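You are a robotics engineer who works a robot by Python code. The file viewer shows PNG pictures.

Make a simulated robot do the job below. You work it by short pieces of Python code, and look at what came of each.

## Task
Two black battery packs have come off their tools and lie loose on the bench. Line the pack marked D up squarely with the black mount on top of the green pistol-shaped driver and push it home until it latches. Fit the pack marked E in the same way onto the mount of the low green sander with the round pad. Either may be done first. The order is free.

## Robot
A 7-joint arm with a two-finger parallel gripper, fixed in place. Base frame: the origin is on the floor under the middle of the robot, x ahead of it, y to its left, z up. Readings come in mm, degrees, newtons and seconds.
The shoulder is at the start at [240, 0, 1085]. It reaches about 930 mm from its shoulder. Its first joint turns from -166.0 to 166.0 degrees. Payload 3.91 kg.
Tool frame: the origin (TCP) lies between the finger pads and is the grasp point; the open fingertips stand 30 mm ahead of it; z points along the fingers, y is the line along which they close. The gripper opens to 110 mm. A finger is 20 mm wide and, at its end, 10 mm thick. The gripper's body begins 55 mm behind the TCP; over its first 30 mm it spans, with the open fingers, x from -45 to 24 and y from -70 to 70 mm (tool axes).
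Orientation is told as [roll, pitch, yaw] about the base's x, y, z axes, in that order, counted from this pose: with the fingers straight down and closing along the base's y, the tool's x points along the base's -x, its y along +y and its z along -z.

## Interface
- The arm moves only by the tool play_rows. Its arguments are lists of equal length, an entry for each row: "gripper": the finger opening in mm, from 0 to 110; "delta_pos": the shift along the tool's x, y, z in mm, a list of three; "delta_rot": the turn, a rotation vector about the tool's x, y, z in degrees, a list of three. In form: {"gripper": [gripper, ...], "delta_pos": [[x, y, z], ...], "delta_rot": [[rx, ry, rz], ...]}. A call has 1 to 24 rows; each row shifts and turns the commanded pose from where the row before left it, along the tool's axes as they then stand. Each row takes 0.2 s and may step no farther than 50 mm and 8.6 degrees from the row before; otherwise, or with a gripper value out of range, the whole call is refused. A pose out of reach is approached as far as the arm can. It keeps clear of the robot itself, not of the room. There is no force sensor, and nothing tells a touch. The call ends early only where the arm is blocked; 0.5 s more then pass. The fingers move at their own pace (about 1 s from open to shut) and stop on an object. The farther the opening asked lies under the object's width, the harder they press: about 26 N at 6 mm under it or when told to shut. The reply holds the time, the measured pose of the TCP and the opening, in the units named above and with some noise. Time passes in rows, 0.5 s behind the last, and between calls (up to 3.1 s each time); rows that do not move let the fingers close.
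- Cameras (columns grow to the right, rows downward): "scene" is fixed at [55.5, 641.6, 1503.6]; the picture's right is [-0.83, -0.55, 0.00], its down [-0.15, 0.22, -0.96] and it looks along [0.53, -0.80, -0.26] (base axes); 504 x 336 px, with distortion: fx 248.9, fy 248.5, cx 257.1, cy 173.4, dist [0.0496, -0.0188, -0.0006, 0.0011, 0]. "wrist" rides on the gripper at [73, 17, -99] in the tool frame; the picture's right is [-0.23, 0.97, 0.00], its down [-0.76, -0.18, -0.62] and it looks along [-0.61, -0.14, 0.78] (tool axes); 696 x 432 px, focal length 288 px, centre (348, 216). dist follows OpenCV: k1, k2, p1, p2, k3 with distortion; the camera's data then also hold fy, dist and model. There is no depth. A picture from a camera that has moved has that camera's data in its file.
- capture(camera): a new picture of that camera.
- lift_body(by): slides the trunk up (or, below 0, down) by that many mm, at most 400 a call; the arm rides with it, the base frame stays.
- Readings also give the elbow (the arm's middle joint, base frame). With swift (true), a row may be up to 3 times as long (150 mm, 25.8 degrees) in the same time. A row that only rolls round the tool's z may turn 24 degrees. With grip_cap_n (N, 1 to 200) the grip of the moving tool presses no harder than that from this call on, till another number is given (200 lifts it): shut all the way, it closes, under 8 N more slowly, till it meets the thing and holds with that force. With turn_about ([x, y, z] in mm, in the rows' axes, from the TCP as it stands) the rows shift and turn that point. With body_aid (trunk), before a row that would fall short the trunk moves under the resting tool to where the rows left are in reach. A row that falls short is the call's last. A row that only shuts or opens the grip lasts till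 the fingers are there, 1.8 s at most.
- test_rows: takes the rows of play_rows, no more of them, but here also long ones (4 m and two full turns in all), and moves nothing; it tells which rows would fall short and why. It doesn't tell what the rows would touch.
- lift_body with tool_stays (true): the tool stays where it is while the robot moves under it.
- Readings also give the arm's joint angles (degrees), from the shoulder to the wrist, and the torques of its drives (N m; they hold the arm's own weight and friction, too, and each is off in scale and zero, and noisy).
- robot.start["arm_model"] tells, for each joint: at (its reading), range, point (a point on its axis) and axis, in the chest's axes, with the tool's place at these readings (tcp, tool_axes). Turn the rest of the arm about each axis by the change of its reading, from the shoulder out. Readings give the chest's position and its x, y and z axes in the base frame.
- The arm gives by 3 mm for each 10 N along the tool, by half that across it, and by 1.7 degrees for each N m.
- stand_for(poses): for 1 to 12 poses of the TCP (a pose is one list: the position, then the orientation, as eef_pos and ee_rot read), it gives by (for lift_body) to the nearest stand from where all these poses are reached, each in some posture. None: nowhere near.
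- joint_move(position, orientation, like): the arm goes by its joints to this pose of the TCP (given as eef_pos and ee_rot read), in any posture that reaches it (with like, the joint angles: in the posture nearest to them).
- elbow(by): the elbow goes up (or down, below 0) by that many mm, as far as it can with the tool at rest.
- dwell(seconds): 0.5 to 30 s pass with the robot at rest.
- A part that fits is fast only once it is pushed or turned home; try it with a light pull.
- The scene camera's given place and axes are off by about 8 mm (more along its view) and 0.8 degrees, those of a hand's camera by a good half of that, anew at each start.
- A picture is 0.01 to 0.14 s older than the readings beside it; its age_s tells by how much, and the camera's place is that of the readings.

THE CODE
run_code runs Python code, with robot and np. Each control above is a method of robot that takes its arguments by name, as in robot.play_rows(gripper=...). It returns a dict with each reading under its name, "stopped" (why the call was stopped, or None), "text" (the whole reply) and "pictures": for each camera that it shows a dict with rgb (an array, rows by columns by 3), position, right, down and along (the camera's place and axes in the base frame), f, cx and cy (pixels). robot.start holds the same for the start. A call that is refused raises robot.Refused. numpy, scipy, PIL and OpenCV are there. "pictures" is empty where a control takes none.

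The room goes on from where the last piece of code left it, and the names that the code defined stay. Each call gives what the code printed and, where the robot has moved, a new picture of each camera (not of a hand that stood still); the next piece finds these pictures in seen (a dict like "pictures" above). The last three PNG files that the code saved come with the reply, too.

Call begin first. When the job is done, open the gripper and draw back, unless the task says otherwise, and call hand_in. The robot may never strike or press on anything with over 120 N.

Request:
begin()

```text
The code runs in /workdir/runs/start0.
t: 0.0
eef_pos: [304.7, 269.6, 1252.8]
ee_rot: [0.1, 0.0, 0.0]
finger_gap: 109.9
joint angles: [-3.2, 121.3, -43.9, 111.3, -39.9, 112.6, -41.2]
joint torques: [-1.32, 11.3, 5.88, -5.19, 0.01, 0.12, -0.08]
elbow: [533.4, 42.9, 1294.1]
trunk travel left (down, up): [-600.0, 82.0]
chest position: [138.8, -0.2, 1085.2]
chest axes: [[1.0, -0.0004, 0.0], [0.0004, 1.0, 0.0], [0.0, 0.0, 1.0]]
at 0 s; pictures: scene, wrist
```

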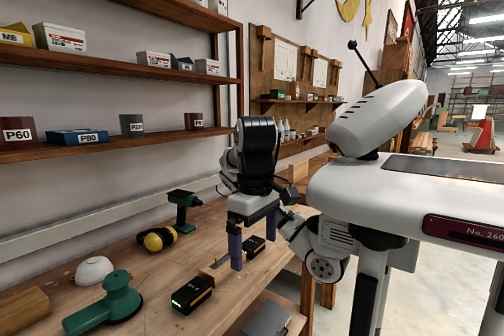

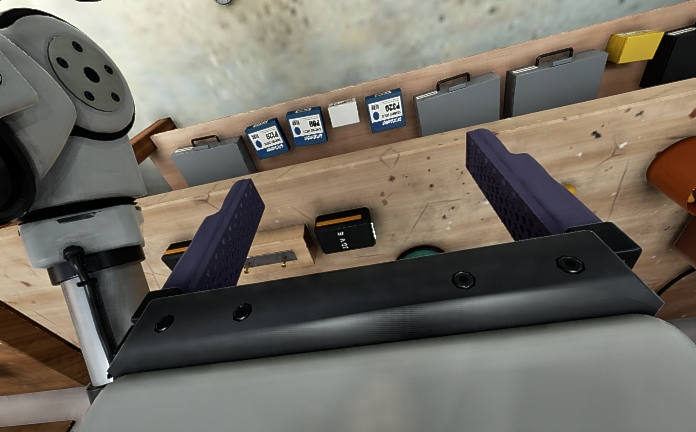

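```python
import cv2, json
from PIL import Image
s=robot.start
for k,v in s.items():
    if k!='pictures': print(k, v)
for c,p in s['pictures'].items():
    print(c,{k:(v if k!='rgb' else v.shape) for k,v in p.items()})
def save(img,name,scale=2,crop=None):
    a=np.asarray(img)
    if crop: a=a[crop[1]:crop[3],crop[0]:crop[2]]
    a=cv2.resize(a,None,fx=scale,fy=scale,interpolation=cv2.INTER_CUBIC)
    Image.fromarray(a).save(name)
save(s['pictures']['scene']['rgb'],'a.png',3)
save(s['pictures']['scene']['rgb'],'b.png',5,(40,170,300,336))
```

```text
stopped None
text t: 0.0
eef_pos: [304.7, 269.6, 1252.8]
ee_rot: [0.1, 0.0, 0.0]
finger_gap: 109.9
joint angles: [-3.2, 121.3, -43.9, 111.3, -39.9, 112.6, -41.2]
joint torques: [-1.32, 11.3, 5.88, -5.19, 0.01, 0.12, -0.08]
elbow: [533.4, 42.9, 1294.1]
trunk travel left (down, up): [-600.0, 82.0]
chest position: [138.8, -0.2, 1085.2]
chest axes: [[1.0, -0.0004, 0.0], [0.0004, 1.0, 0.0], [0.0, 0.0, 1.0]]
t 0.0
eef_pos [304.7, 269.6, 1252.8]
ee_rot [0.1, 0.0, 0.0]
finger_gap 109.9
joint angles [-3.2, 121.3, -43.9, 111.3, -39.9, 112.6, -41.2]
joint torques [-1.32, 11.3, 5.88, -5.19, 0.01, 0.12, -0.08]
elbow [533.4, 42.9, 1294.1]
trunk travel left (down, up) [-600.0, 82.0]
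chest position [138.8, -0.2, 1085.2]
chest axes [[1.0, -0.0004, 0.0], [0.0004, 1.0, 0.0], [0.0, 0.0, 1.0]]
arm_model {'at': [-3.18, 121.33, -43.87, 111.33, -39.91, 112.59, -41.17], 'range': [[-164.0, 164.0], [-66.0, 124.0], [-147.0, 147.0], [2.0, 147.0], [-164.0, 164.0], [-115.0, 115.0], [-172.0, 172.0]], 'point': [[100.0, 0.0, 100.0], [100.0, 0.0, 0.0], [192.1, 5.1, 56.2], [392.5, 40.7, 208.9], [335.2, 120.9, 278.2], [165.2, 269.8, 372.3], [165.1, 269.8, 302.3]], 'axis': [[0.0, 0.0, -1.0], [0.0554, -0.9985, 0.0], [0.8529, 0.0474, 0.5199], [-0.3198, -0.7397, 0.592], [-0.6946, 0.608, 0.3844], [-0.6587, -0.7524, -0.0003], [-0.0001, 0.0005, -1.0]], 'slides': [False, False, False, False, False, False, False], 'tcp': [165.1, 269.9, 167.3], 'tool_axes': [[-1.0, 0.0005, 0.0001], [0.0005, 1.0, 0.0005], [-0.0001, 0.0005, -1.0]]}
scene {'position': array([  55.5,  641.6, 1503.6]), 'right': array([-0.8336, -0.5524,  0.    ]), 'down': array([-0.1456,  0.2197, -0.9646]), 'along': array([ 0.5328, -0.8041, -0.2636]), 'f': 248.9, 'cx': 257.1, 'cy': 173.4, 'fy': 248.5, 'dist': array([ 0.0496, -0.0188, -0.0006,  0.0011,  0.    ]), 'model': 'radial', 'age_s': 0.071, 'rgb': (336, 504, 3)}
wrist {'position': array([ 231.5,  288.2, 1351.3]), 'right': array([2.286e-01, 9.735e-01, 6.000e-04]), 'down': array([ 0.762 , -0.1794,  0.6222]), 'along': array([ 0.6059, -0.1417, -0.7829]), 'f': 287.8, 'cx': 348.0, 'cy': 216.0, 'age_s': 0.019, 'rgb': (432, 696, 3)}
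at 0 s; pictures: a.png, b.png
```

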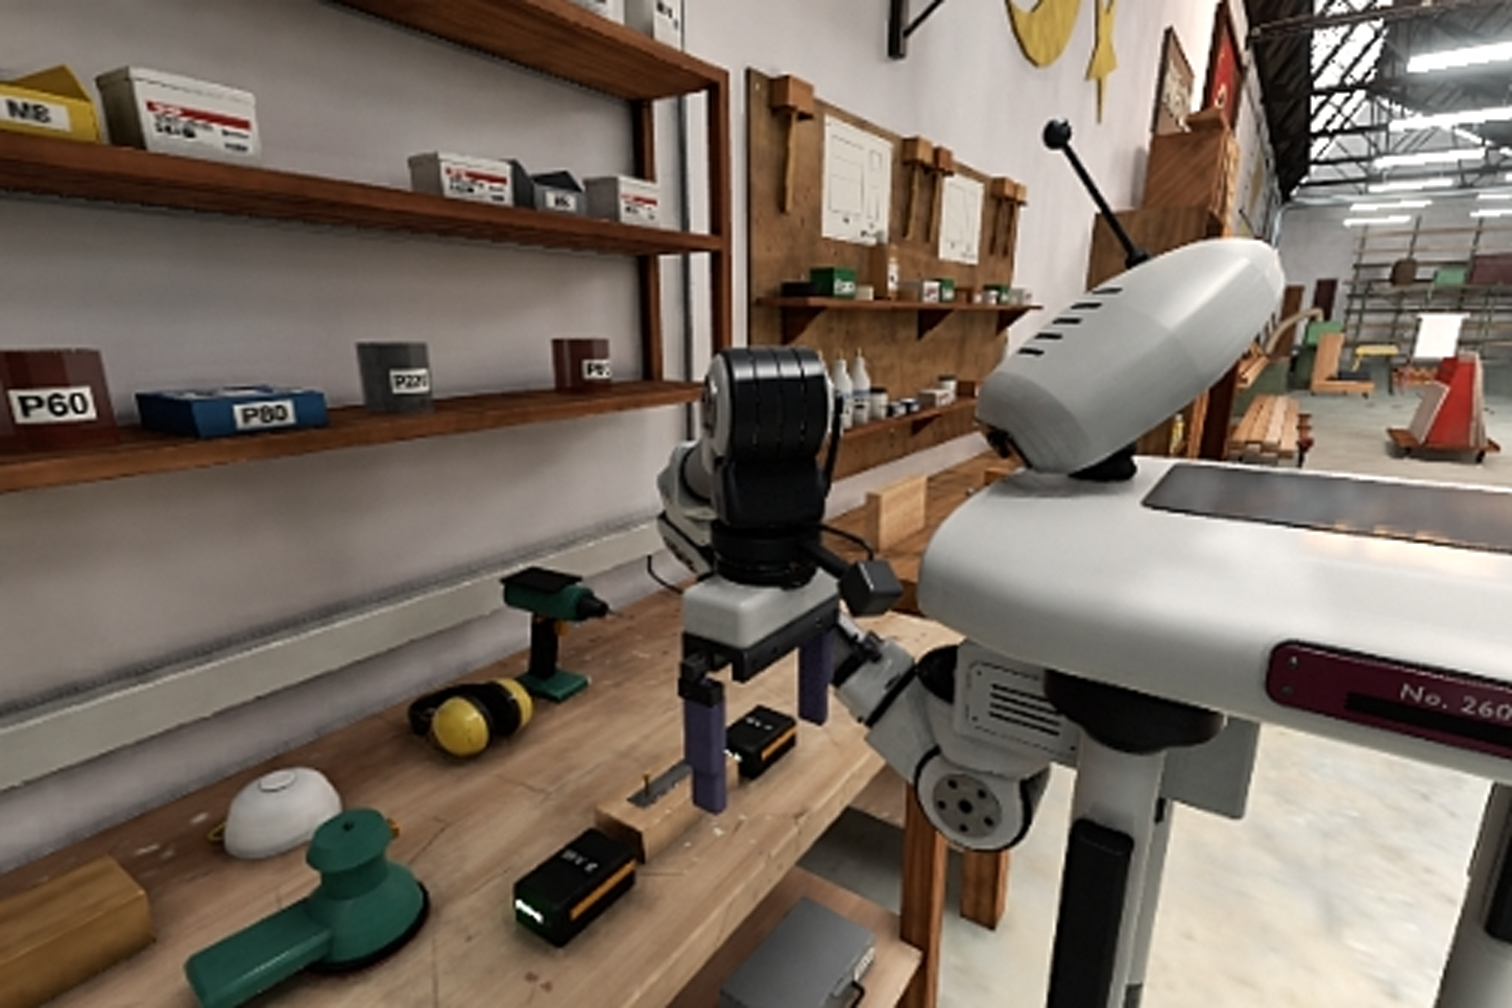

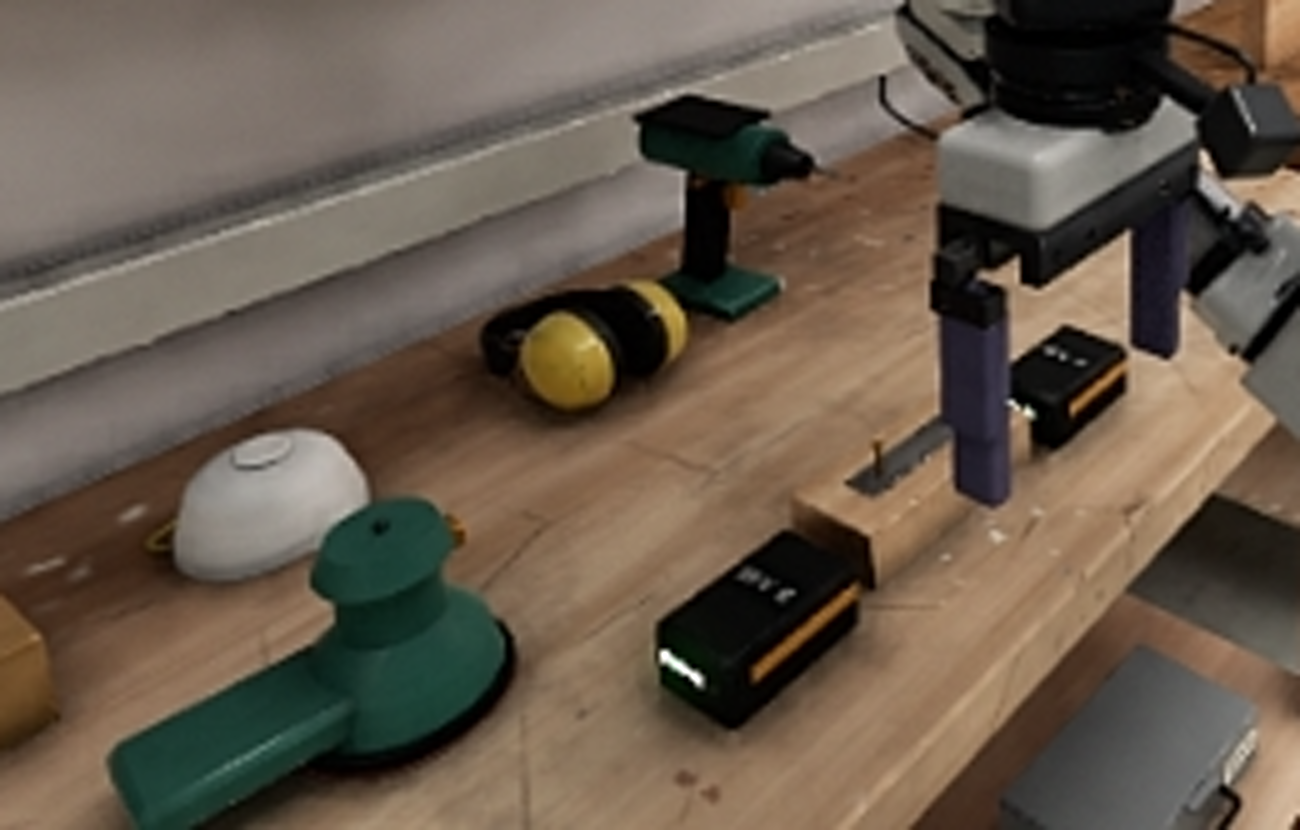

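```python
from scipy.spatial.transform import Rotation as Rot
np.set_printoptions(precision=2,suppress=True,linewidth=150)
R0=np.diag([-1.,1,-1])
def rpy2R(r): return Rot.from_euler('xyz',r,degrees=True).as_matrix()@R0
def R2rpy(R): return Rot.from_matrix(R@R0.T).as_euler('xyz',degrees=True)
def ray(p,u,v):
    if 'dist' in p:
        K=np.array([[p['f'],0,p['cx']],[0,p['fy'],p['cy']],[0,0,1]])
        x,y=cv2.undistortPoints(np.array([[[u,v]]],float),K,np.array(p['dist']))[0,0]
    else: x,y=(u-p['cx'])/p['f'],(v-p['cy'])/p['f']
    d=p['along']+x*p['right']+y*p['down']
    return np.array(p['position']),d/np.linalg.norm(d)
def proj(p,X):
    X=np.atleast_2d(X)-p['position']
    c=np.stack([X@p['right'],X@p['down'],X@p['along']],1)
    if 'dist' in p:
        K=np.array([[p['f'],0,p['cx']],[0,p['fy'],p['cy']],[0,0,1]])
        return cv2.projectPoints(c,np.zeros(3),np.zeros(3),K,np.array(p['dist']))[0][:,0]
    return np.stack([p['cx']+p['f']*c[:,0]/c[:,2],p['cy']+p['f']*c[:,1]/c[:,2]],1)
def onz(p,u,v,z):
    o,d=ray(p,u,v); return o+d*(z-o[2])/d[2]
def tri(obs):
    A=np.zeros((3,3));b=np.zeros(3)
    rs=[ray(*o) for o in obs]
    for o,d in rs:
        M=np.eye(3)-np.outer(d,d);A+=M;b+=M@o
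    X=np.linalg.solve(A,b)
    return X,np.array([np.linalg.norm(np.cross(X-o,d)) for o,d in rs])
S0=s['pictures']['scene'];W0=s['pictures']['wrist']
print(tri([(S0,192.5,286.5),(W0,346,235)]))
print(tri([(S0,215.5,259),(W0,283,265)]))
for n,uv in dict(sander=(116,277),sanderbase=(124,316),driverfoot=(186,232),p2=(254,245),mask=(94,276),ear=(156,246),edge1=(225,333),edge2=(296,255),wall=(60,272)).items():
    print(n,onz(S0,*uv,850),onz(S0,*uv,900))
save(W0['rgb'][::-1,::-1],'a.png',2)
```

```text
(array([582.77, 203.26, 958.52]), array([3.53, 3.53]))
(array([617.31,  66.59, 968.04]), array([0.95, 0.95]))
sander [985.68 238.88 850.  ] [914.52 269.69 900.  ]
sanderbase [775.55 324.71 850.  ] [720.47 348.95 900.  ]
driverfoot [1036.88 -152.93  850.  ] [961.8  -92.15 900.  ]
p2 [ 661.74 -245.99  850.  ] [ 615.37 -178.09  900.  ]
mask [1064.22  281.86  850.  ] [987.05 309.38 900.  ]
ear [1050.31   17.68  850.  ] [974.21  65.41 900.  ]
edge1 [464.78 196.44 850.  ] [433.47 230.49 900.  ]
edge2 [ 457.6  -282.72  850.  ] [ 426.84 -212.01  900.  ]
wall [1204.97  342.83  850.  ] [1117.04  365.69  900.  ]
at 0 s; pictures: a.png
```

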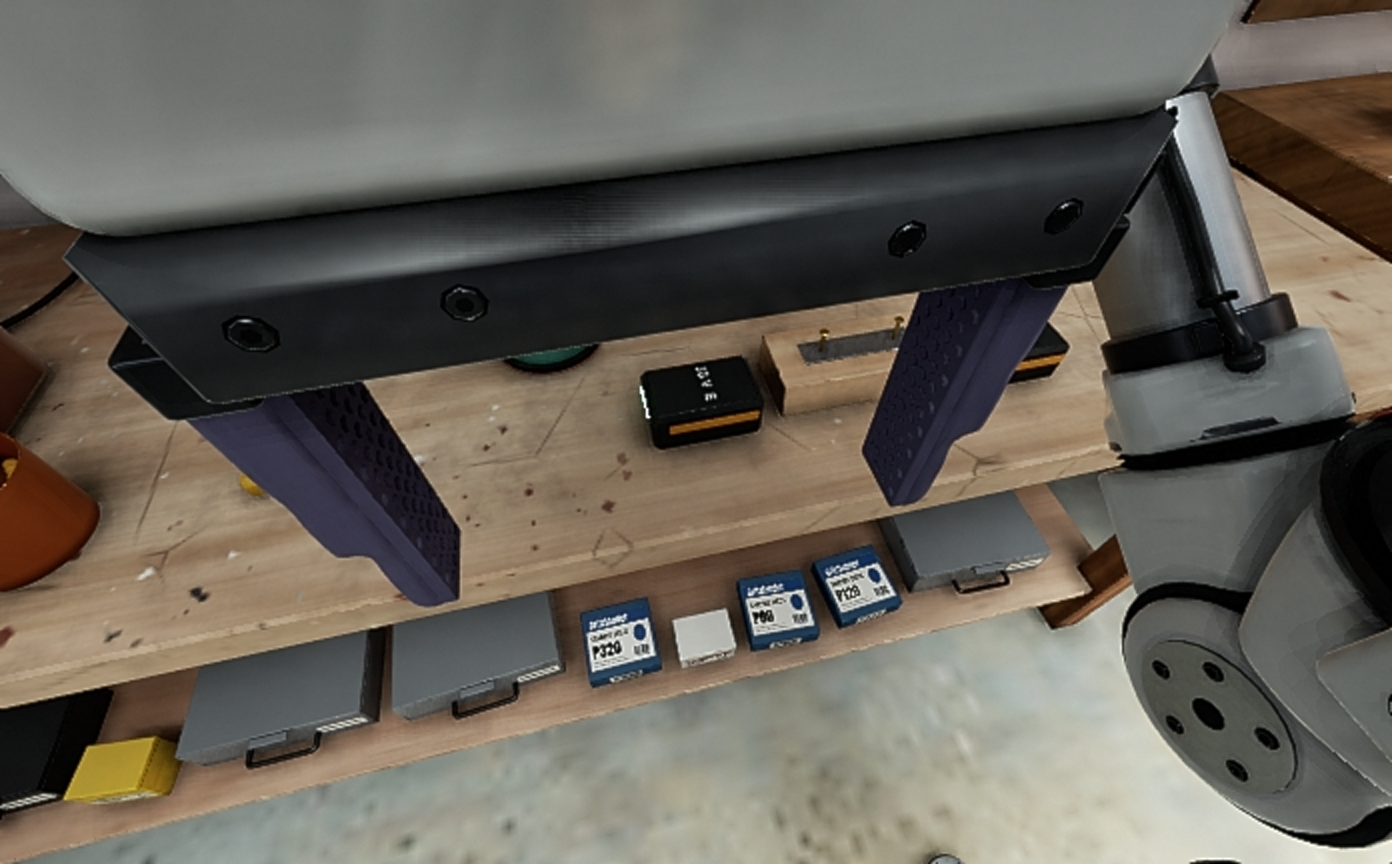

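```python
ST={'pos':np.array(s['eef_pos']),'R':rpy2R(s['ee_rot']),'g':110.,'last':s}
PICS={}
def brief(r):
    print('t',r['t'],'pos',r['eef_pos'],'rot',r['ee_rot'],'gap',r['finger_gap'],'stopped',r['stopped'])
    print('   q',r['joint angles'],'tau',r['joint torques'],'elbow',r['elbow'],'trunk',r['trunk travel left (down, up)'])
def sync(r=None):
    r=r or ST['last']; ST['last']=r
    ST['pos']=np.array(r['eef_pos']);ST['R']=rpy2R(r['ee_rot'])
def mkrows(p0,Ra,p1,Rb,g,step=35,astep=7,n=None):
    rv=Rot.from_matrix(Ra.T@Rb).as_rotvec()
    if n is None: n=int(max(1,np.ceil(np.linalg.norm(p1-p0)/step),np.ceil(np.degrees(np.linalg.norm(rv))/astep)))
    G,P,Q=[],[],[];R=Ra.copy()
    for i in range(n):
        P.append((R.T@((p1-p0)/n)).tolist());Q.append(np.degrees(rv/n).tolist());G.append(float(g))
        R=R@Rot.from_rotvec(rv/n).as_matrix()
    return G,P,Q
def move(pos=None,rpy=None,g=None,step=35,astep=7,R=None,hold=0,test=False,quiet=False,**kw):
    p1=ST['pos'].copy() if pos is None else np.array(pos,float)
    Rb=R if R is not None else (ST['R'] if rpy is None else rpy2R(rpy))
    g=ST['g'] if g is None else g
    G,P,Q=mkrows(ST['pos'],ST['R'],p1,Rb,g,step,astep)
    for i in range(hold): G.append(float(g));P.append([0,0,0]);Q.append([0,0,0])
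    if test:
        G,P,Q=mkrows(ST['pos'],ST['R'],p1,Rb,g,n=min(len(G),24))
        r=robot.test_rows(gripper=G,delta_pos=P,delta_rot=Q);print(r['text']);return r
    ST['g']=g
    for i in range(0,len(G),24):
        r=robot.play_rows(gripper=G[i:i+24],delta_pos=P[i:i+24],delta_rot=Q[i:i+24],**kw)
        ST['last']=r
        if r['stopped']:
            print('STOPPED',r['text']);sync(r);return r
    ST['pos']=p1;ST['R']=Rb
    e=np.array(r['eef_pos'])-p1
    if not quiet:
        brief(r);print('   err',e,'ang',np.degrees(Rot.from_matrix(rpy2R(r['ee_rot'])@Rb.T).as_rotvec()))
    return r
def cap(name,cam='wrist'):
    r=robot.capture(camera=cam);p=r['pictures'][cam];p['eef']=np.array(r.get('eef_pos',ST['last']['eef_pos']));p['R']=rpy2R(r.get('ee_rot',ST['last']['ee_rot']));PICS[name]=p;return p
move([560,280,1230],[0,0,0],test=True)
r=move([560,280,1230],[0,0,0])
print(r['text'])
p=cap('v1');save(p['rgb'][::-1,::-1],'a.png',2)
```

```text
every row is in reach
t 2.1 pos [562.6, 279.8, 1230.9] rot [0.0, 0.2, 0.0] gap 109.9 stopped None
   q [12.7, 116.9, -60.2, 91.8, -58.7, 115.4, -86.3] tau [-0.79, 16.05, 8.11, -3.13, -0.07, 0.03, -0.06] elbow [552.8, -37.4, 1265.0] trunk [-600.0, 82.0]
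   err [ 2.6 -0.2  0.9] ang [0.  0.2 0. ]
t: 2.1
eef_pos: [562.6, 279.8, 1230.9]
ee_rot: [0.0, 0.2, 0.0]
finger_gap: 109.9
joint angles: [12.7, 116.9, -60.2, 91.8, -58.7, 115.4, -86.3]
joint torques: [-0.79, 16.05, 8.11, -3.13, -0.07, 0.03, -0.06]
elbow: [552.8, -37.4, 1265.0]
joints allow a turn about the tool's z of: [260.0, -80.0]
trunk travel left (down, up): [-600.0, 82.0]
chest position: [138.8, 0.0, 1085.5]
chest axes: [[1.0, 0.0, 0.0], [0.0, 1.0, -0.0001], [0.0, 0.0001, 1.0]]
at 2 s; pictures: scene, wrist, a.png
```

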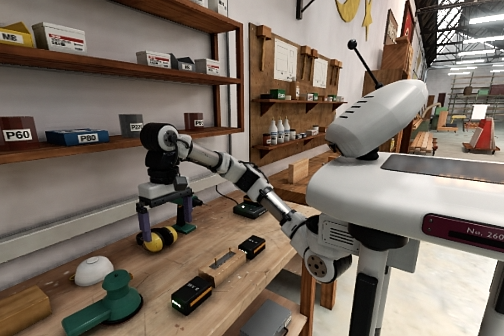

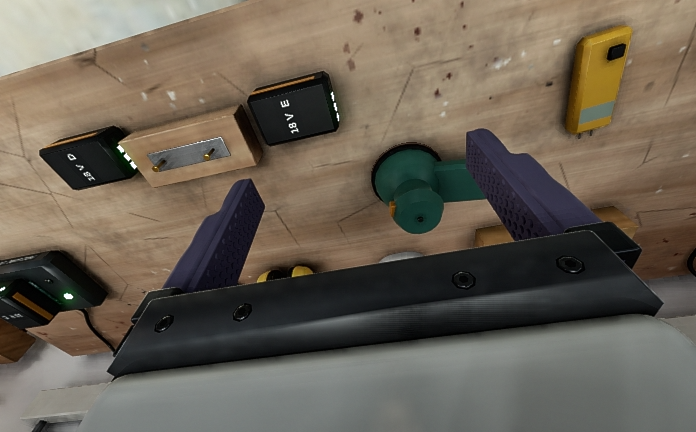

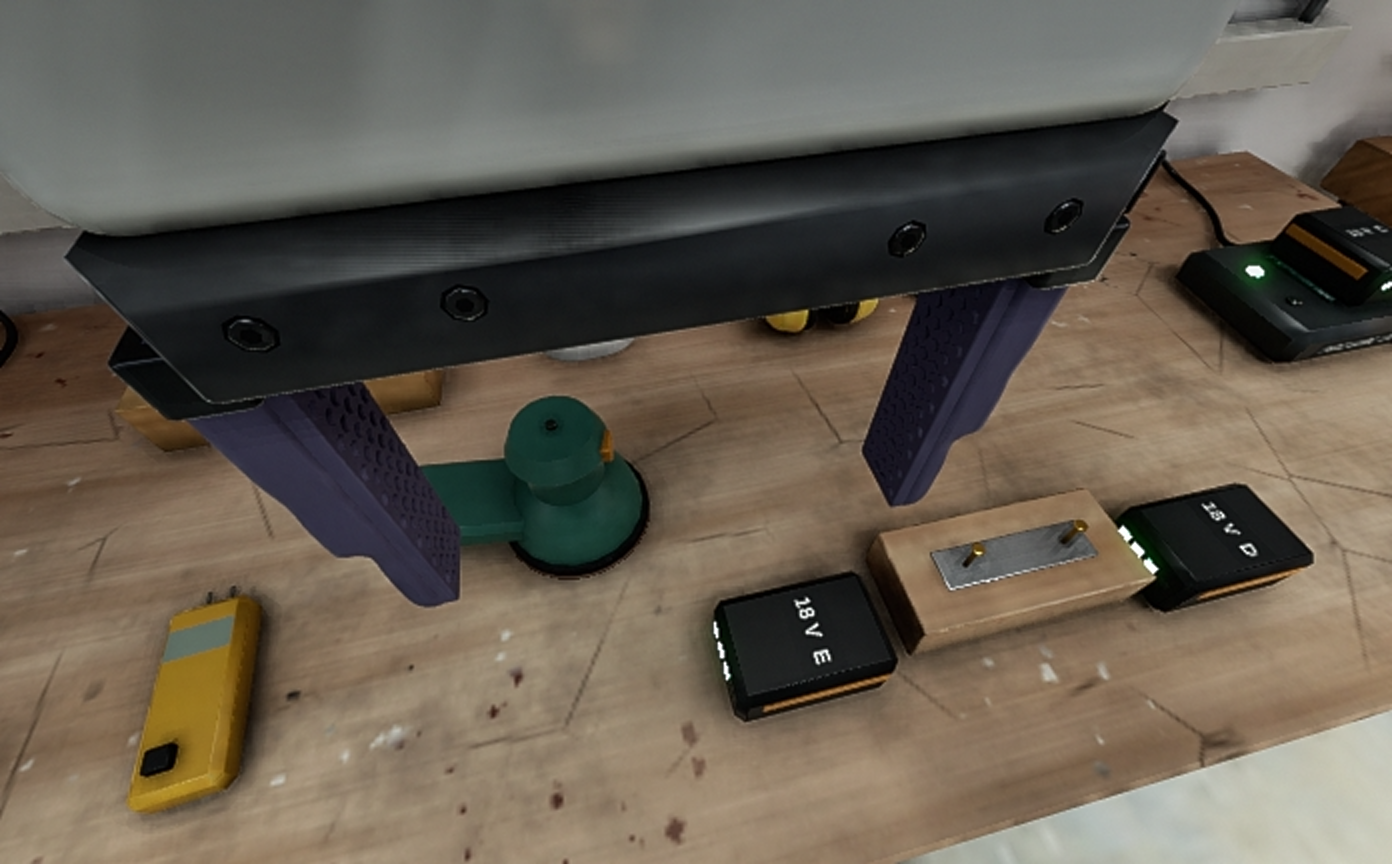

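```python
r=move([540,300,1250],[0,-25,0])
p=cap('v2');save(p['rgb'][::-1,::-1],'a.png',2)
r=move([520,380,1250],[0,-25,45])
p=cap('v3');save(p['rgb'][::-1,::-1],'b.png',2)
```

```text
t 3.4 pos [539.4, 299.6, 1250.6] rot [0.1, -25.2, 0.0] gap 109.9 stopped None
   q [11.5, 124.2, -58.5, 102.1, -74.1, 113.4, -81.9] tau [-0.72, 13.13, 6.89, -4.48, -0.48, 0.25, -0.05] elbow [528.3, -28.8, 1304.2] trunk [-600.0, 82.0]
   err [-0.6 -0.4  0.6] ang [ 0.09 -0.2   0.04]
t 5.2 pos [519.3, 381.1, 1248.1] rot [-0.1, -25.2, 45.2] gap 109.9 stopped None
   q [2.3, 116.1, -55.7, 99.0, -79.3, 104.4, -120.4] tau [-1.3, 14.95, 8.27, -3.58, -0.43, -0.19, -0.04] elbow [557.5, 14.6, 1261.8] trunk [-600.0, 82.0]
   err [-0.7  1.1 -1.9] ang [ 0.08 -0.21  0.16]
at 5 s; pictures: scene, wrist, a.png, b.png
```

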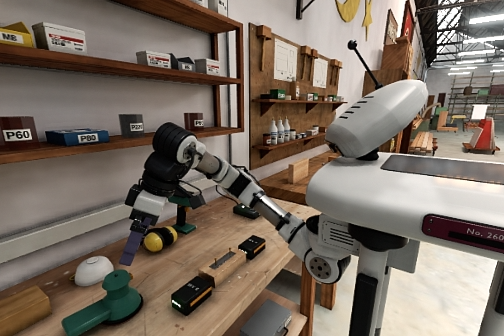

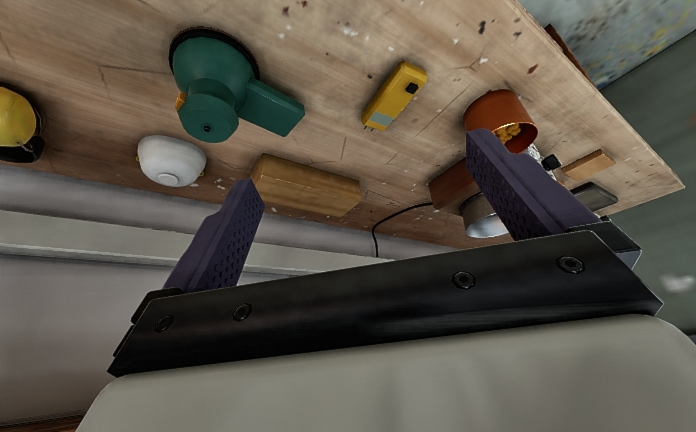

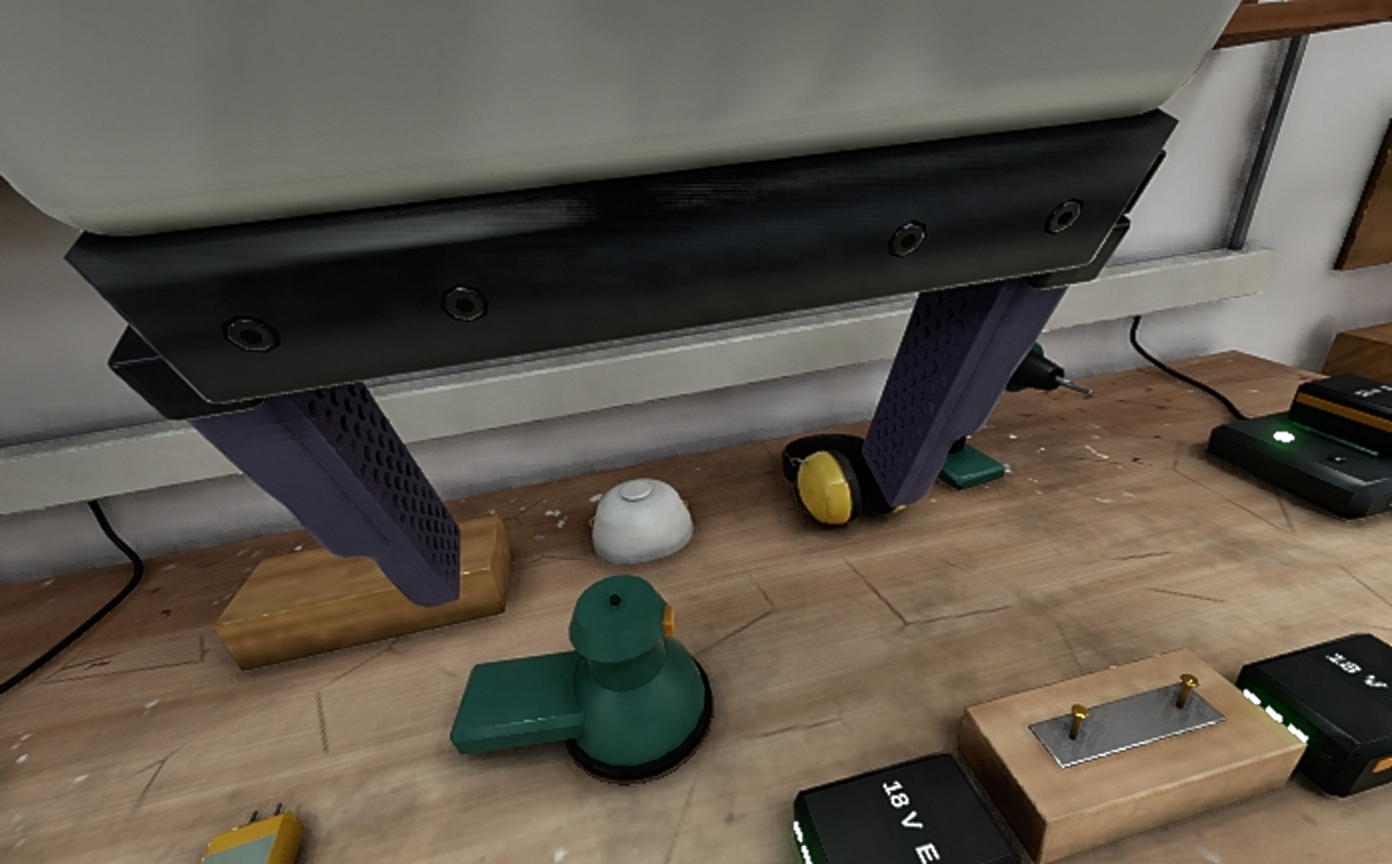

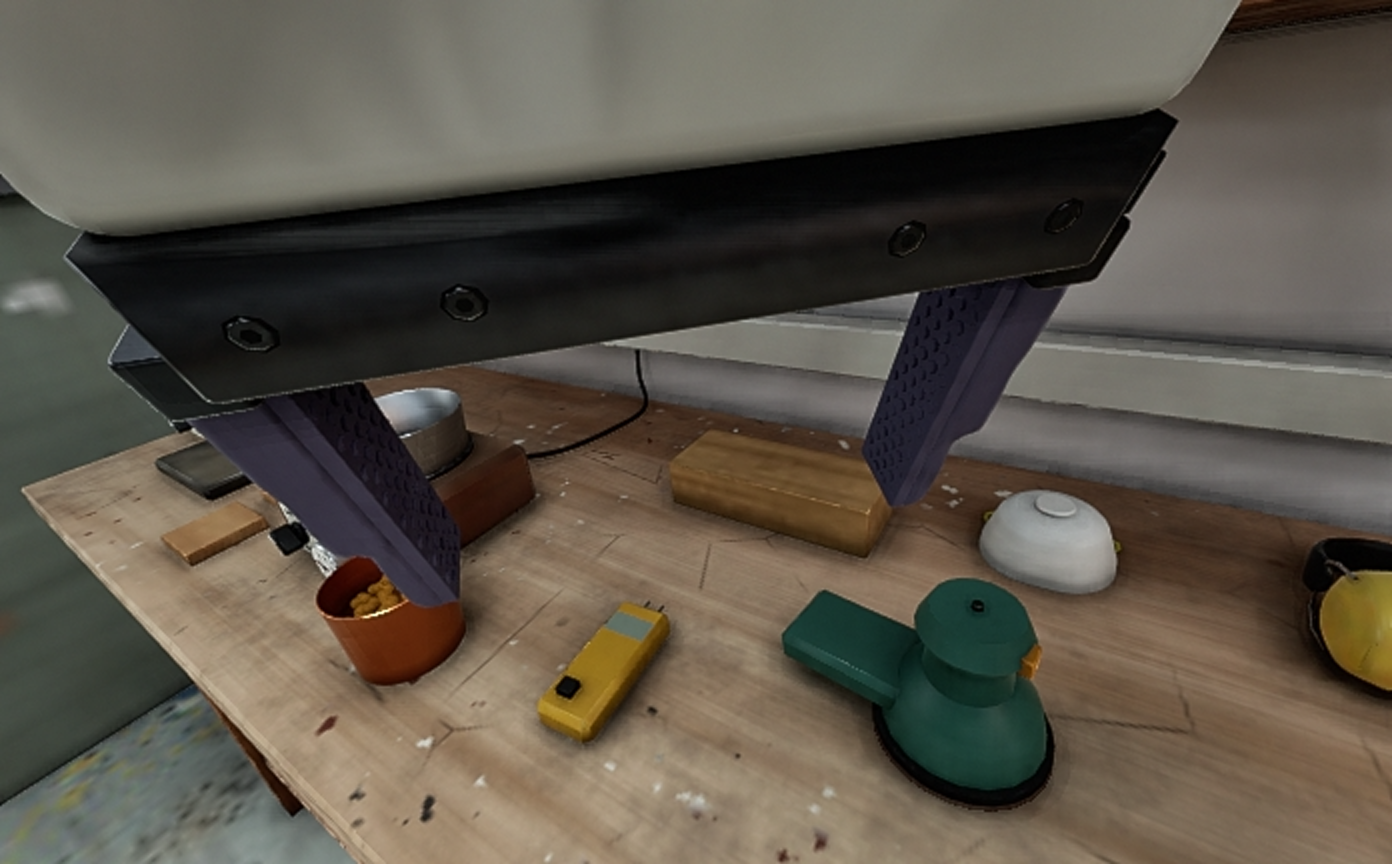

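```python
r=move([540,200,1240],[0,-20,0])
r=move([560,-50,1230],[0,-20,-10])
p=cap('v4');save(p['rgb'][::-1,::-1],'a.png',2)
r=move([560,-150,1230],[0,-20,-50])
p=cap('v5');save(p['rgb'][::-1,::-1],'b.png',2)
```

```text
t 7.1 pos [541.6, 199.8, 1240.6] rot [-0.1, -19.8, -0.1] gap 109.9 stopped None
   q [28.0, 118.0, -48.1, 111.6, -66.6, 115.5, -84.9] tau [-1.6, 12.96, 6.48, -4.8, -0.25, 0.23, -0.07] elbow [525.4, -120.4, 1273.6] trunk [-600.0, 82.0]
   err [ 1.6 -0.2  0.6] ang [-0.09  0.2  -0.13]
t 9.2 pos [560.6, -49.5, 1228.7] rot [0.2, -19.9, -9.8] gap 109.9 stopped None
   q [78.1, 112.4, -40.7, 119.7, -61.7, 107.5, -114.2] tau [-1.53, 12.69, 6.25, -4.5, -0.37, 0.03, -0.04] elbow [330.6, -312.0, 1247.2] trunk [-600.0, 82.0]
   err [ 0.6  0.5 -1.3] ang [0.2  0.07 0.27]
t 10.7 pos [562.3, -134.8, 1229.5] rot [0.0, -20.2, -43.7] gap 109.9 stopped None
   q [84.6, 113.0, -44.4, 116.1, -67.4, 114.9, -94.2] tau [-1.39, 12.89, 6.64, -4.29, -0.4, 0.09, -0.16] elbow [295.2, -317.9, 1246.4] trunk [-600.0, 82.0]
   err [ 2.3 15.2 -0.5] ang [-0.15 -0.14  6.3 ]
at 11 s; pictures: scene, wrist, a.png, b.png
```

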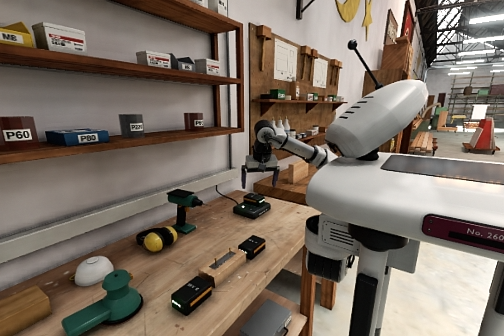

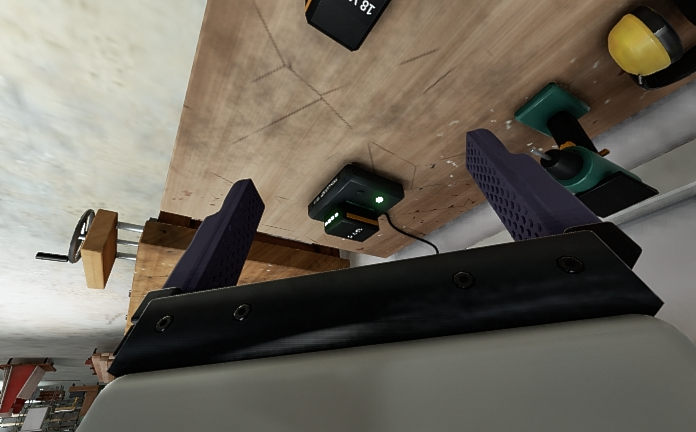

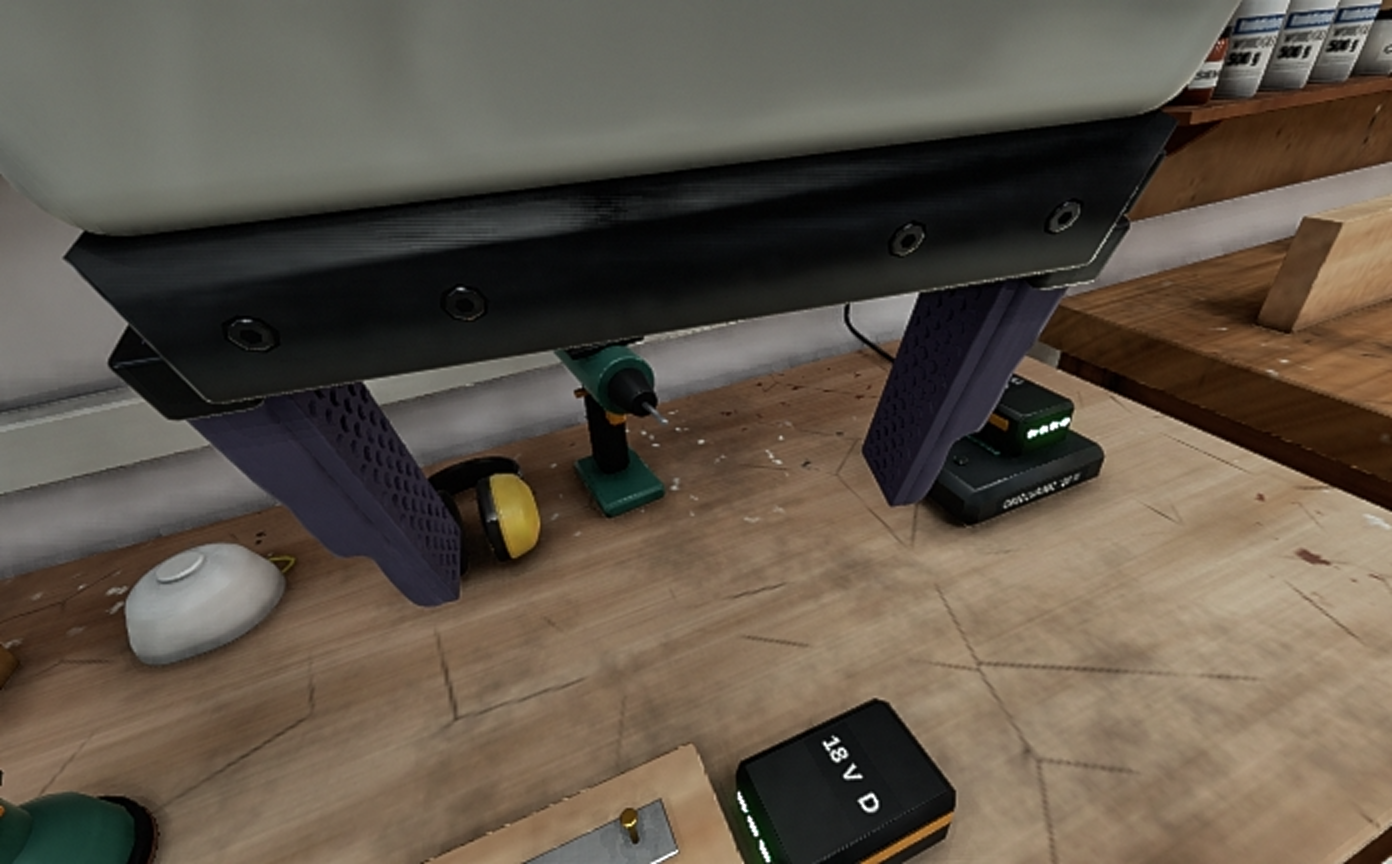

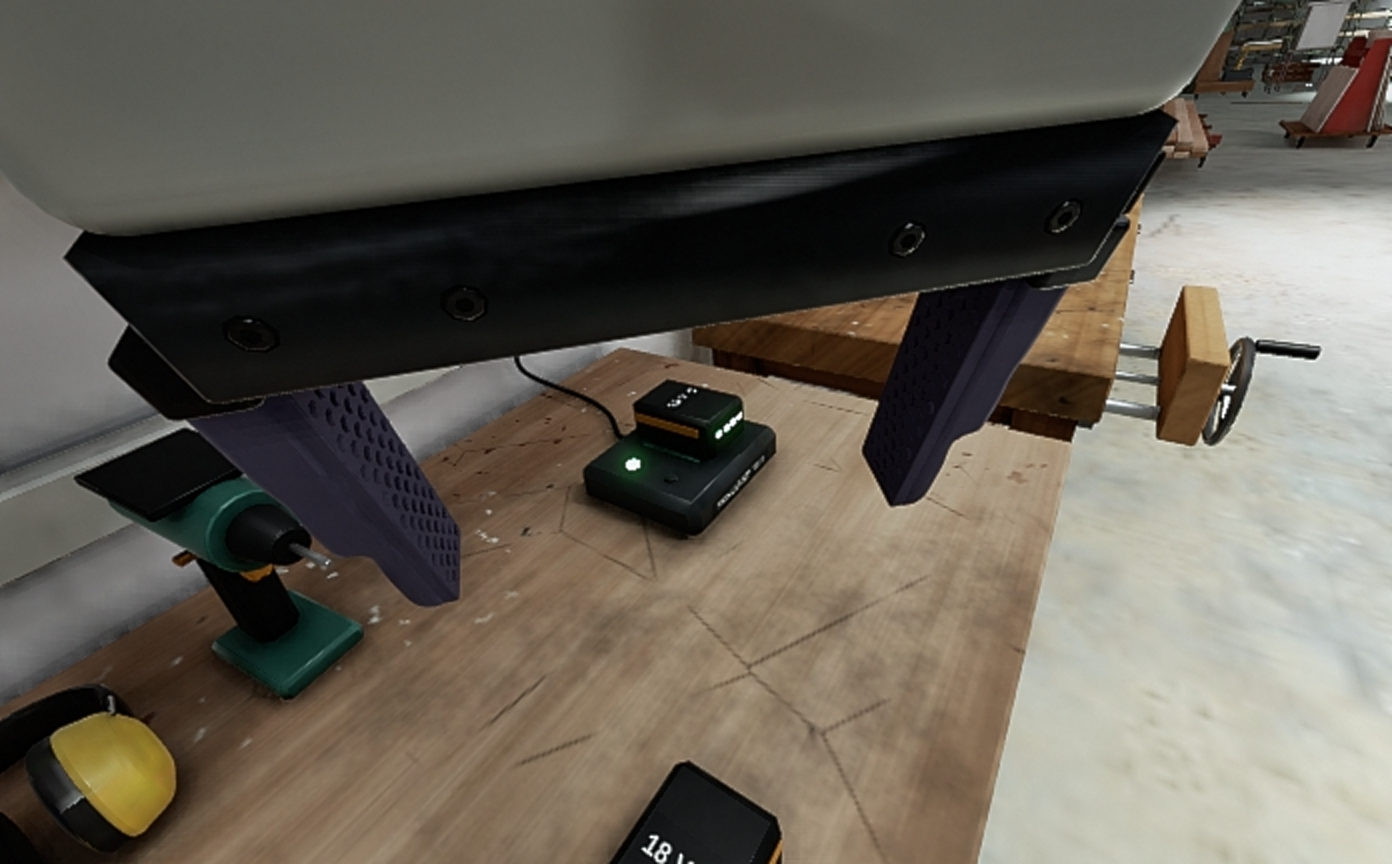

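```python
print(ST['last']['text']); sync()
def F(u,v,sc=2): return (695-(u/sc-0.25*(sc==2)), 431-(v/sc-0.25*(sc==2)))
P=PICS
print('drv foot corner',tri([(P['v4'],*F(609,516)),(P['v5'],*F(288,698)),(P['v2'],*F(956,490))]))
print('bit tip',tri([(P['v4'],*F(665,421)),(P['v5'],*F(329,565)),(P['v2'],*F(1091,393))]))
print('sander dot',tri([(P['v1'],*F(551,425)),(P['v2'],*F(615,600)),(P['v3'],*F(977,606))]))
print('screw1',tri([(P['v1'],*F(977,549)),(P['v2'],*F(1079,712))]))
print('screw2',tri([(P['v1'],*F(1080,526)),(P['v2'],*F(1189,680)),(P['v4'],*F(628,818))]))
print('scratch',tri([(P['v2'],*F(905,623)),(P['v4'],*F(455,718))]))
print('scratch2',tri([(P['v5'],*F(822,732)),(P['v4'],*F(1036,760))]))
print('tail c1',tri([(P['v2'],*F(472,666)),(P['v3'],*F(823,593))]))
print('tail c2',tri([(P['v2'],*F(452,737)),(P['v3'],*F(784,635))]))
S1=seen['scene']
print('plate',tri([(P['v5'],*F(76,480)),(S1,166.8,193.2)]),tri([(P['v5'],*F(152,521)),(S1,183,197)]))
print('shelf corner',tri([(P['v2'],*F(1215,47)),(S1,200,138)]))
```

```text
t: 10.7
eef_pos: [562.3, -134.8, 1229.5]
ee_rot: [0.0, -20.2, -43.7]
finger_gap: 109.9
joint angles: [84.6, 113.0, -44.4, 116.1, -67.4, 114.9, -94.2]
joint torques: [-1.39, 12.89, 6.64, -4.29, -0.4, 0.09, -0.16]
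elbow: [295.2, -317.9, 1246.4]
out of reach, approached as far as the arm can: row 6 (row 6: the arm would meet the robot's body; short by 16.0 mm and 6.0 degrees)
joints allow a turn about the tool's z of: [0.0, -70.0]
trunk travel left (down, up): [-600.0, 82.0]
chest position: [140.4, -1.2, 1084.6]
chest axes: [[1.0, 0.0, -0.0002], [0.0, 1.0, 0.0], [0.0002, 0.0, 1.0]]
drv foot corner (array([954.8 , -82.32, 895.43]), array([0.91, 0.34, 0.65]))
bit tip (array([ 842.12, -126.48, 1061.29]), array([1.63, 1.32, 0.35]))
sander dot (array([ 755.92,  337.66, 1018.45]), array([0.16, 2.28, 2.38]))
screw1 (array([621.35,  66.87, 969.64]), array([0.81, 0.81]))
screw2 (array([622.6 , -15.31, 967.76]), array([1.11, 0.78, 0.73]))
scratch (array([780.02,  86.12, 896.13]), array([0.12, 0.12]))
scratch2 (array([ 585.05, -285.92,  877.17]), array([1.72, 1.72]))
tail c1 (array([ 378.21,  296.74, 1358.6 ]), array([0.16, 0.16]))
tail c2 (array([ 437.37,  320.62, 1298.88]), array([0.23, 0.23]))
plate (array([1048.58,  -67.95, 1091.9 ]), array([0.81, 0.81])) (array([ 947.99,  -80.43, 1088.26]), array([1.81, 1.81]))
shelf corner (array([ 878.43, -173.41, 1346.01]), array([26.91, 26.91]))
at 11 s; pictures: none, as the robot has not moved
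```

```python
_move=move
def move(*a,**k):
    r=_move(*a,**k)
    if not k.get('test') and ('out of reach' in r['text'] or 'short' in r['text']):
        print('SHORT:',[l for l in r['text'].split('\n') if 'short' in l or 'reach' in l]);sync(r)
    return r
r=move([620,-80,1220],[0,-30,-10])
r=move([700,-80,1220],[0,-60,0])
p=cap('v6');save(p['rgb'][::-1,::-1],'a.png',2)
r=move([700,100,1220],[0,-60,0])
p=cap('v7');save(p['rgb'][::-1,::-1],'b.png',2)
```

```text
t 12.3 pos [617.7, -79.6, 1220.0] rot [0.0, -29.9, -9.8] gap 109.9 stopped None
   q [77.7, 108.2, -44.7, 119.8, -76.4, 102.5, -120.0] tau [-1.61, 13.0, 7.16, -4.53, -0.49, -0.1, -0.12] elbow [337.0, -321.6, 1220.0] trunk [-600.0, 82.0]
   err [-2.3  0.4  0. ] ang [0.02 0.1  0.2 ]
t 13.6 pos [697.8, -80.1, 1219.8] rot [0.1, -59.7, -0.3] gap 109.9 stopped None
   q [78.2, 97.0, -49.5, 128.6, -106.5, 80.4, -126.8] tau [-0.83, 13.69, 7.97, -3.25, -0.77, -0.59, -0.06] elbow [341.4, -345.4, 1149.2] trunk [-600.0, 82.0]
   err [-2.2 -0.1 -0.2] ang [ 0.05  0.3  -0.21]
t 15.4 pos [698.0, 102.8, 1221.4] rot [0.3, -59.7, -0.4] gap 109.9 stopped None
   q [52.6, 111.1, -56.0, 127.2, -111.5, 91.6, -102.1] tau [-0.83, 12.68, 8.07, -4.03, -0.9, -0.21, -0.11] elbow [461.5, -243.0, 1230.0] trunk [-600.0, 82.0]
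   err [-2.   2.8  1.4] ang [ 0.15  0.3  -0.14]
at 15 s; pictures: scene, wrist, a.png, b.png
```

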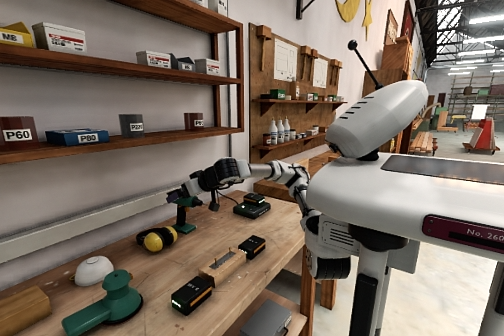

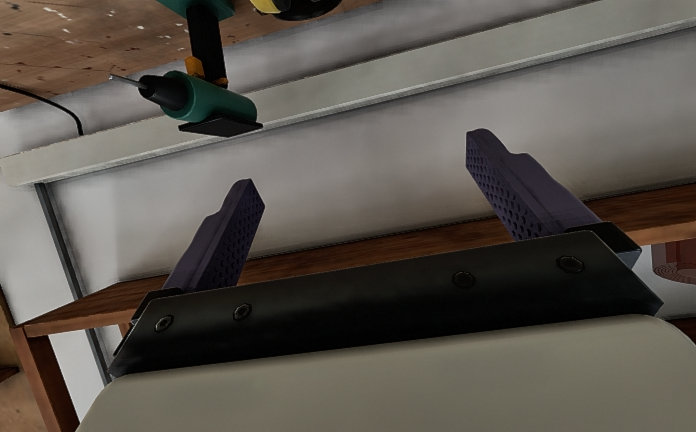

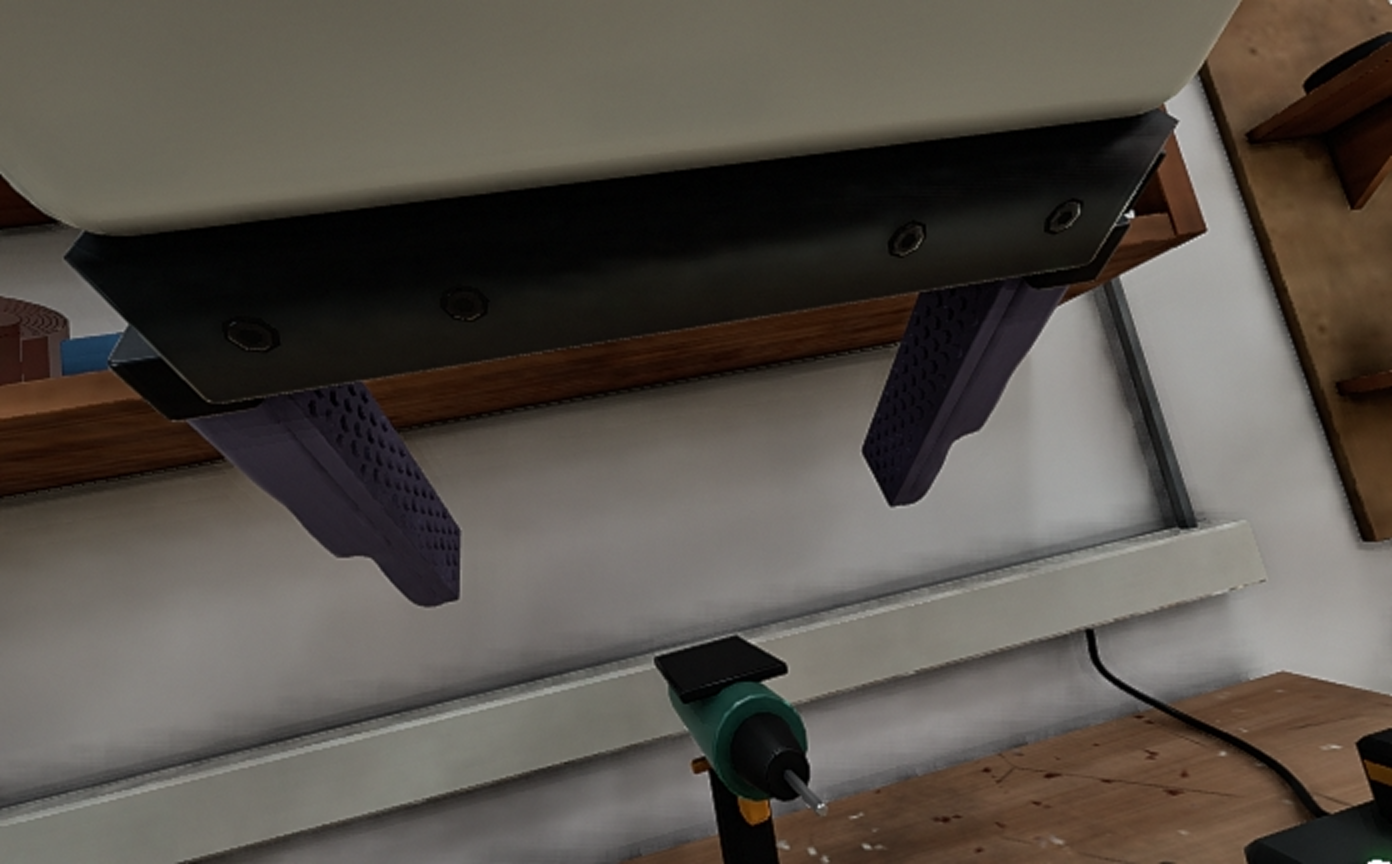

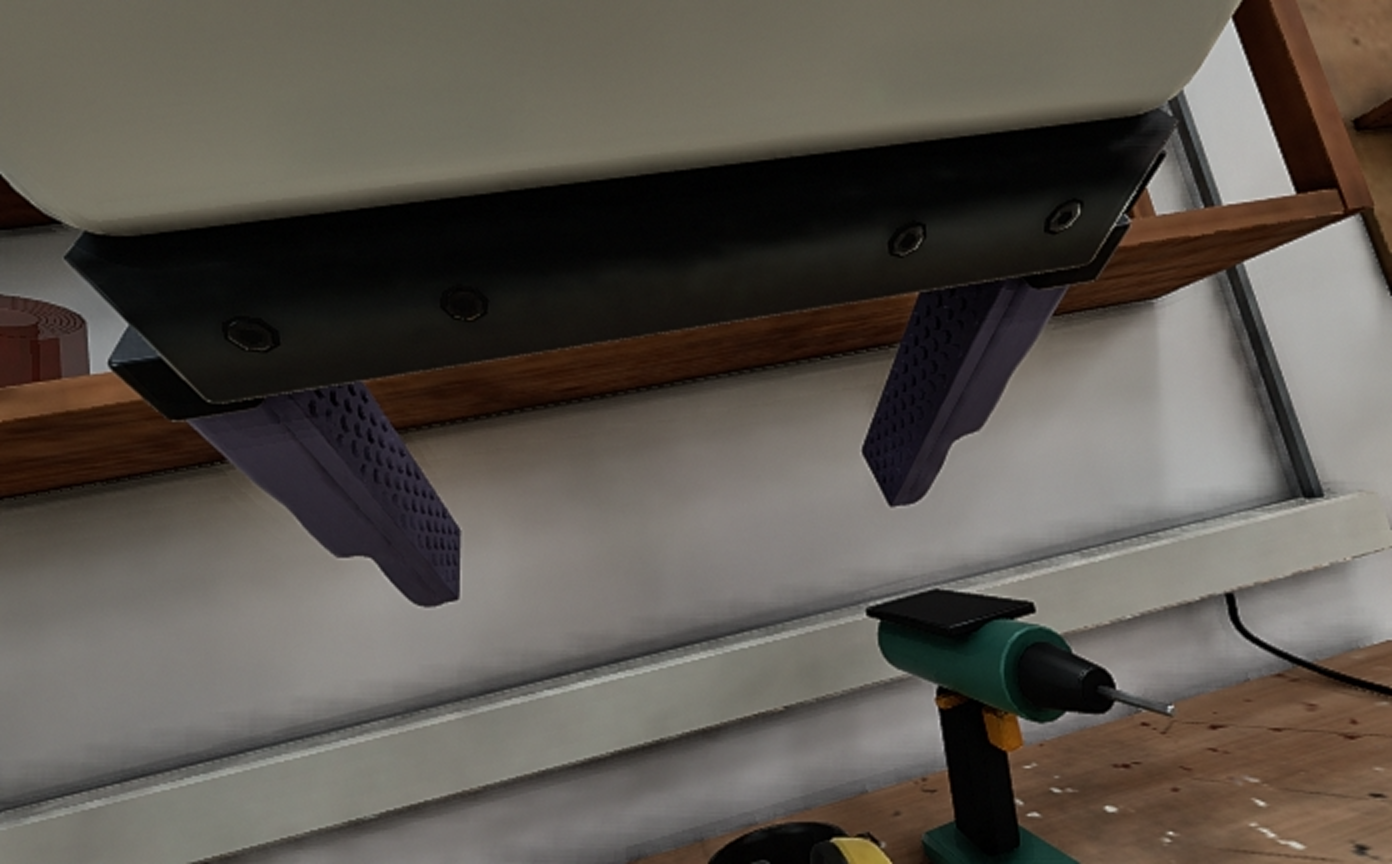

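```python
print('shelf corner',tri([(P['v6'],*F(1207,231)),(P['v7'],*F(1371,207)),(S1,243.3,131.3)]))
print('shelf corner',tri([(P['v6'],*F(1207,231)),(P['v7'],*F(1371,207))]))
print('cable',tri([(P['v6'],*F(1090,631)),(P['v7'],*F(1230,595))]))
for n,a,b in [('farL',(655,658),(867,608)),('farR',(737,635),(936,589)),('nearR',(787,665),(1034,603)),('nearL',(685,693),(950,628)),('tip',(823,808),(1171,711))]:
    print(n,tri([(P['v6'],*F(*a)),(P['v7'],*F(*b))]))
def fl(p): return p['rgb'][::-1,::-1]
def gam(a,g=0.55): return (255*(np.asarray(a)/255.)**g).astype(np.uint8)
save(gam(fl(P['v6'])),'a.png',8,(305,300,435,420))
save(gam(fl(P['v7'])),'b.png',7,(420,280,600,400))
save(gam(fl(P['v3'])),'c.png',7,(380,275,545,410))
```

```text
shelf corner (array([ 985.64, -599.96, 1350.48]), array([1.78, 2.93, 4.7 ]))
shelf corner (array([ 992.05, -605.43, 1352.62]), array([0.09, 0.09]))
cable (array([1169.79, -530.01,  990.58]), array([0.4, 0.4]))
farL (array([1056.65,  -65.45, 1095.06]), array([0.04, 0.04]))
farR (array([1067.84, -135.52, 1094.78]), array([0.31, 0.31]))
nearR (array([ 959.59, -147.76, 1094.11]), array([0.38, 0.38]))
nearL (array([ 953.29,  -79.1 , 1094.  ]), array([0.07, 0.07]))
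tip (array([ 847.15, -125.34, 1062.72]), array([0.54, 0.54]))
at 15 s; pictures: a.png, b.png, c.png
```

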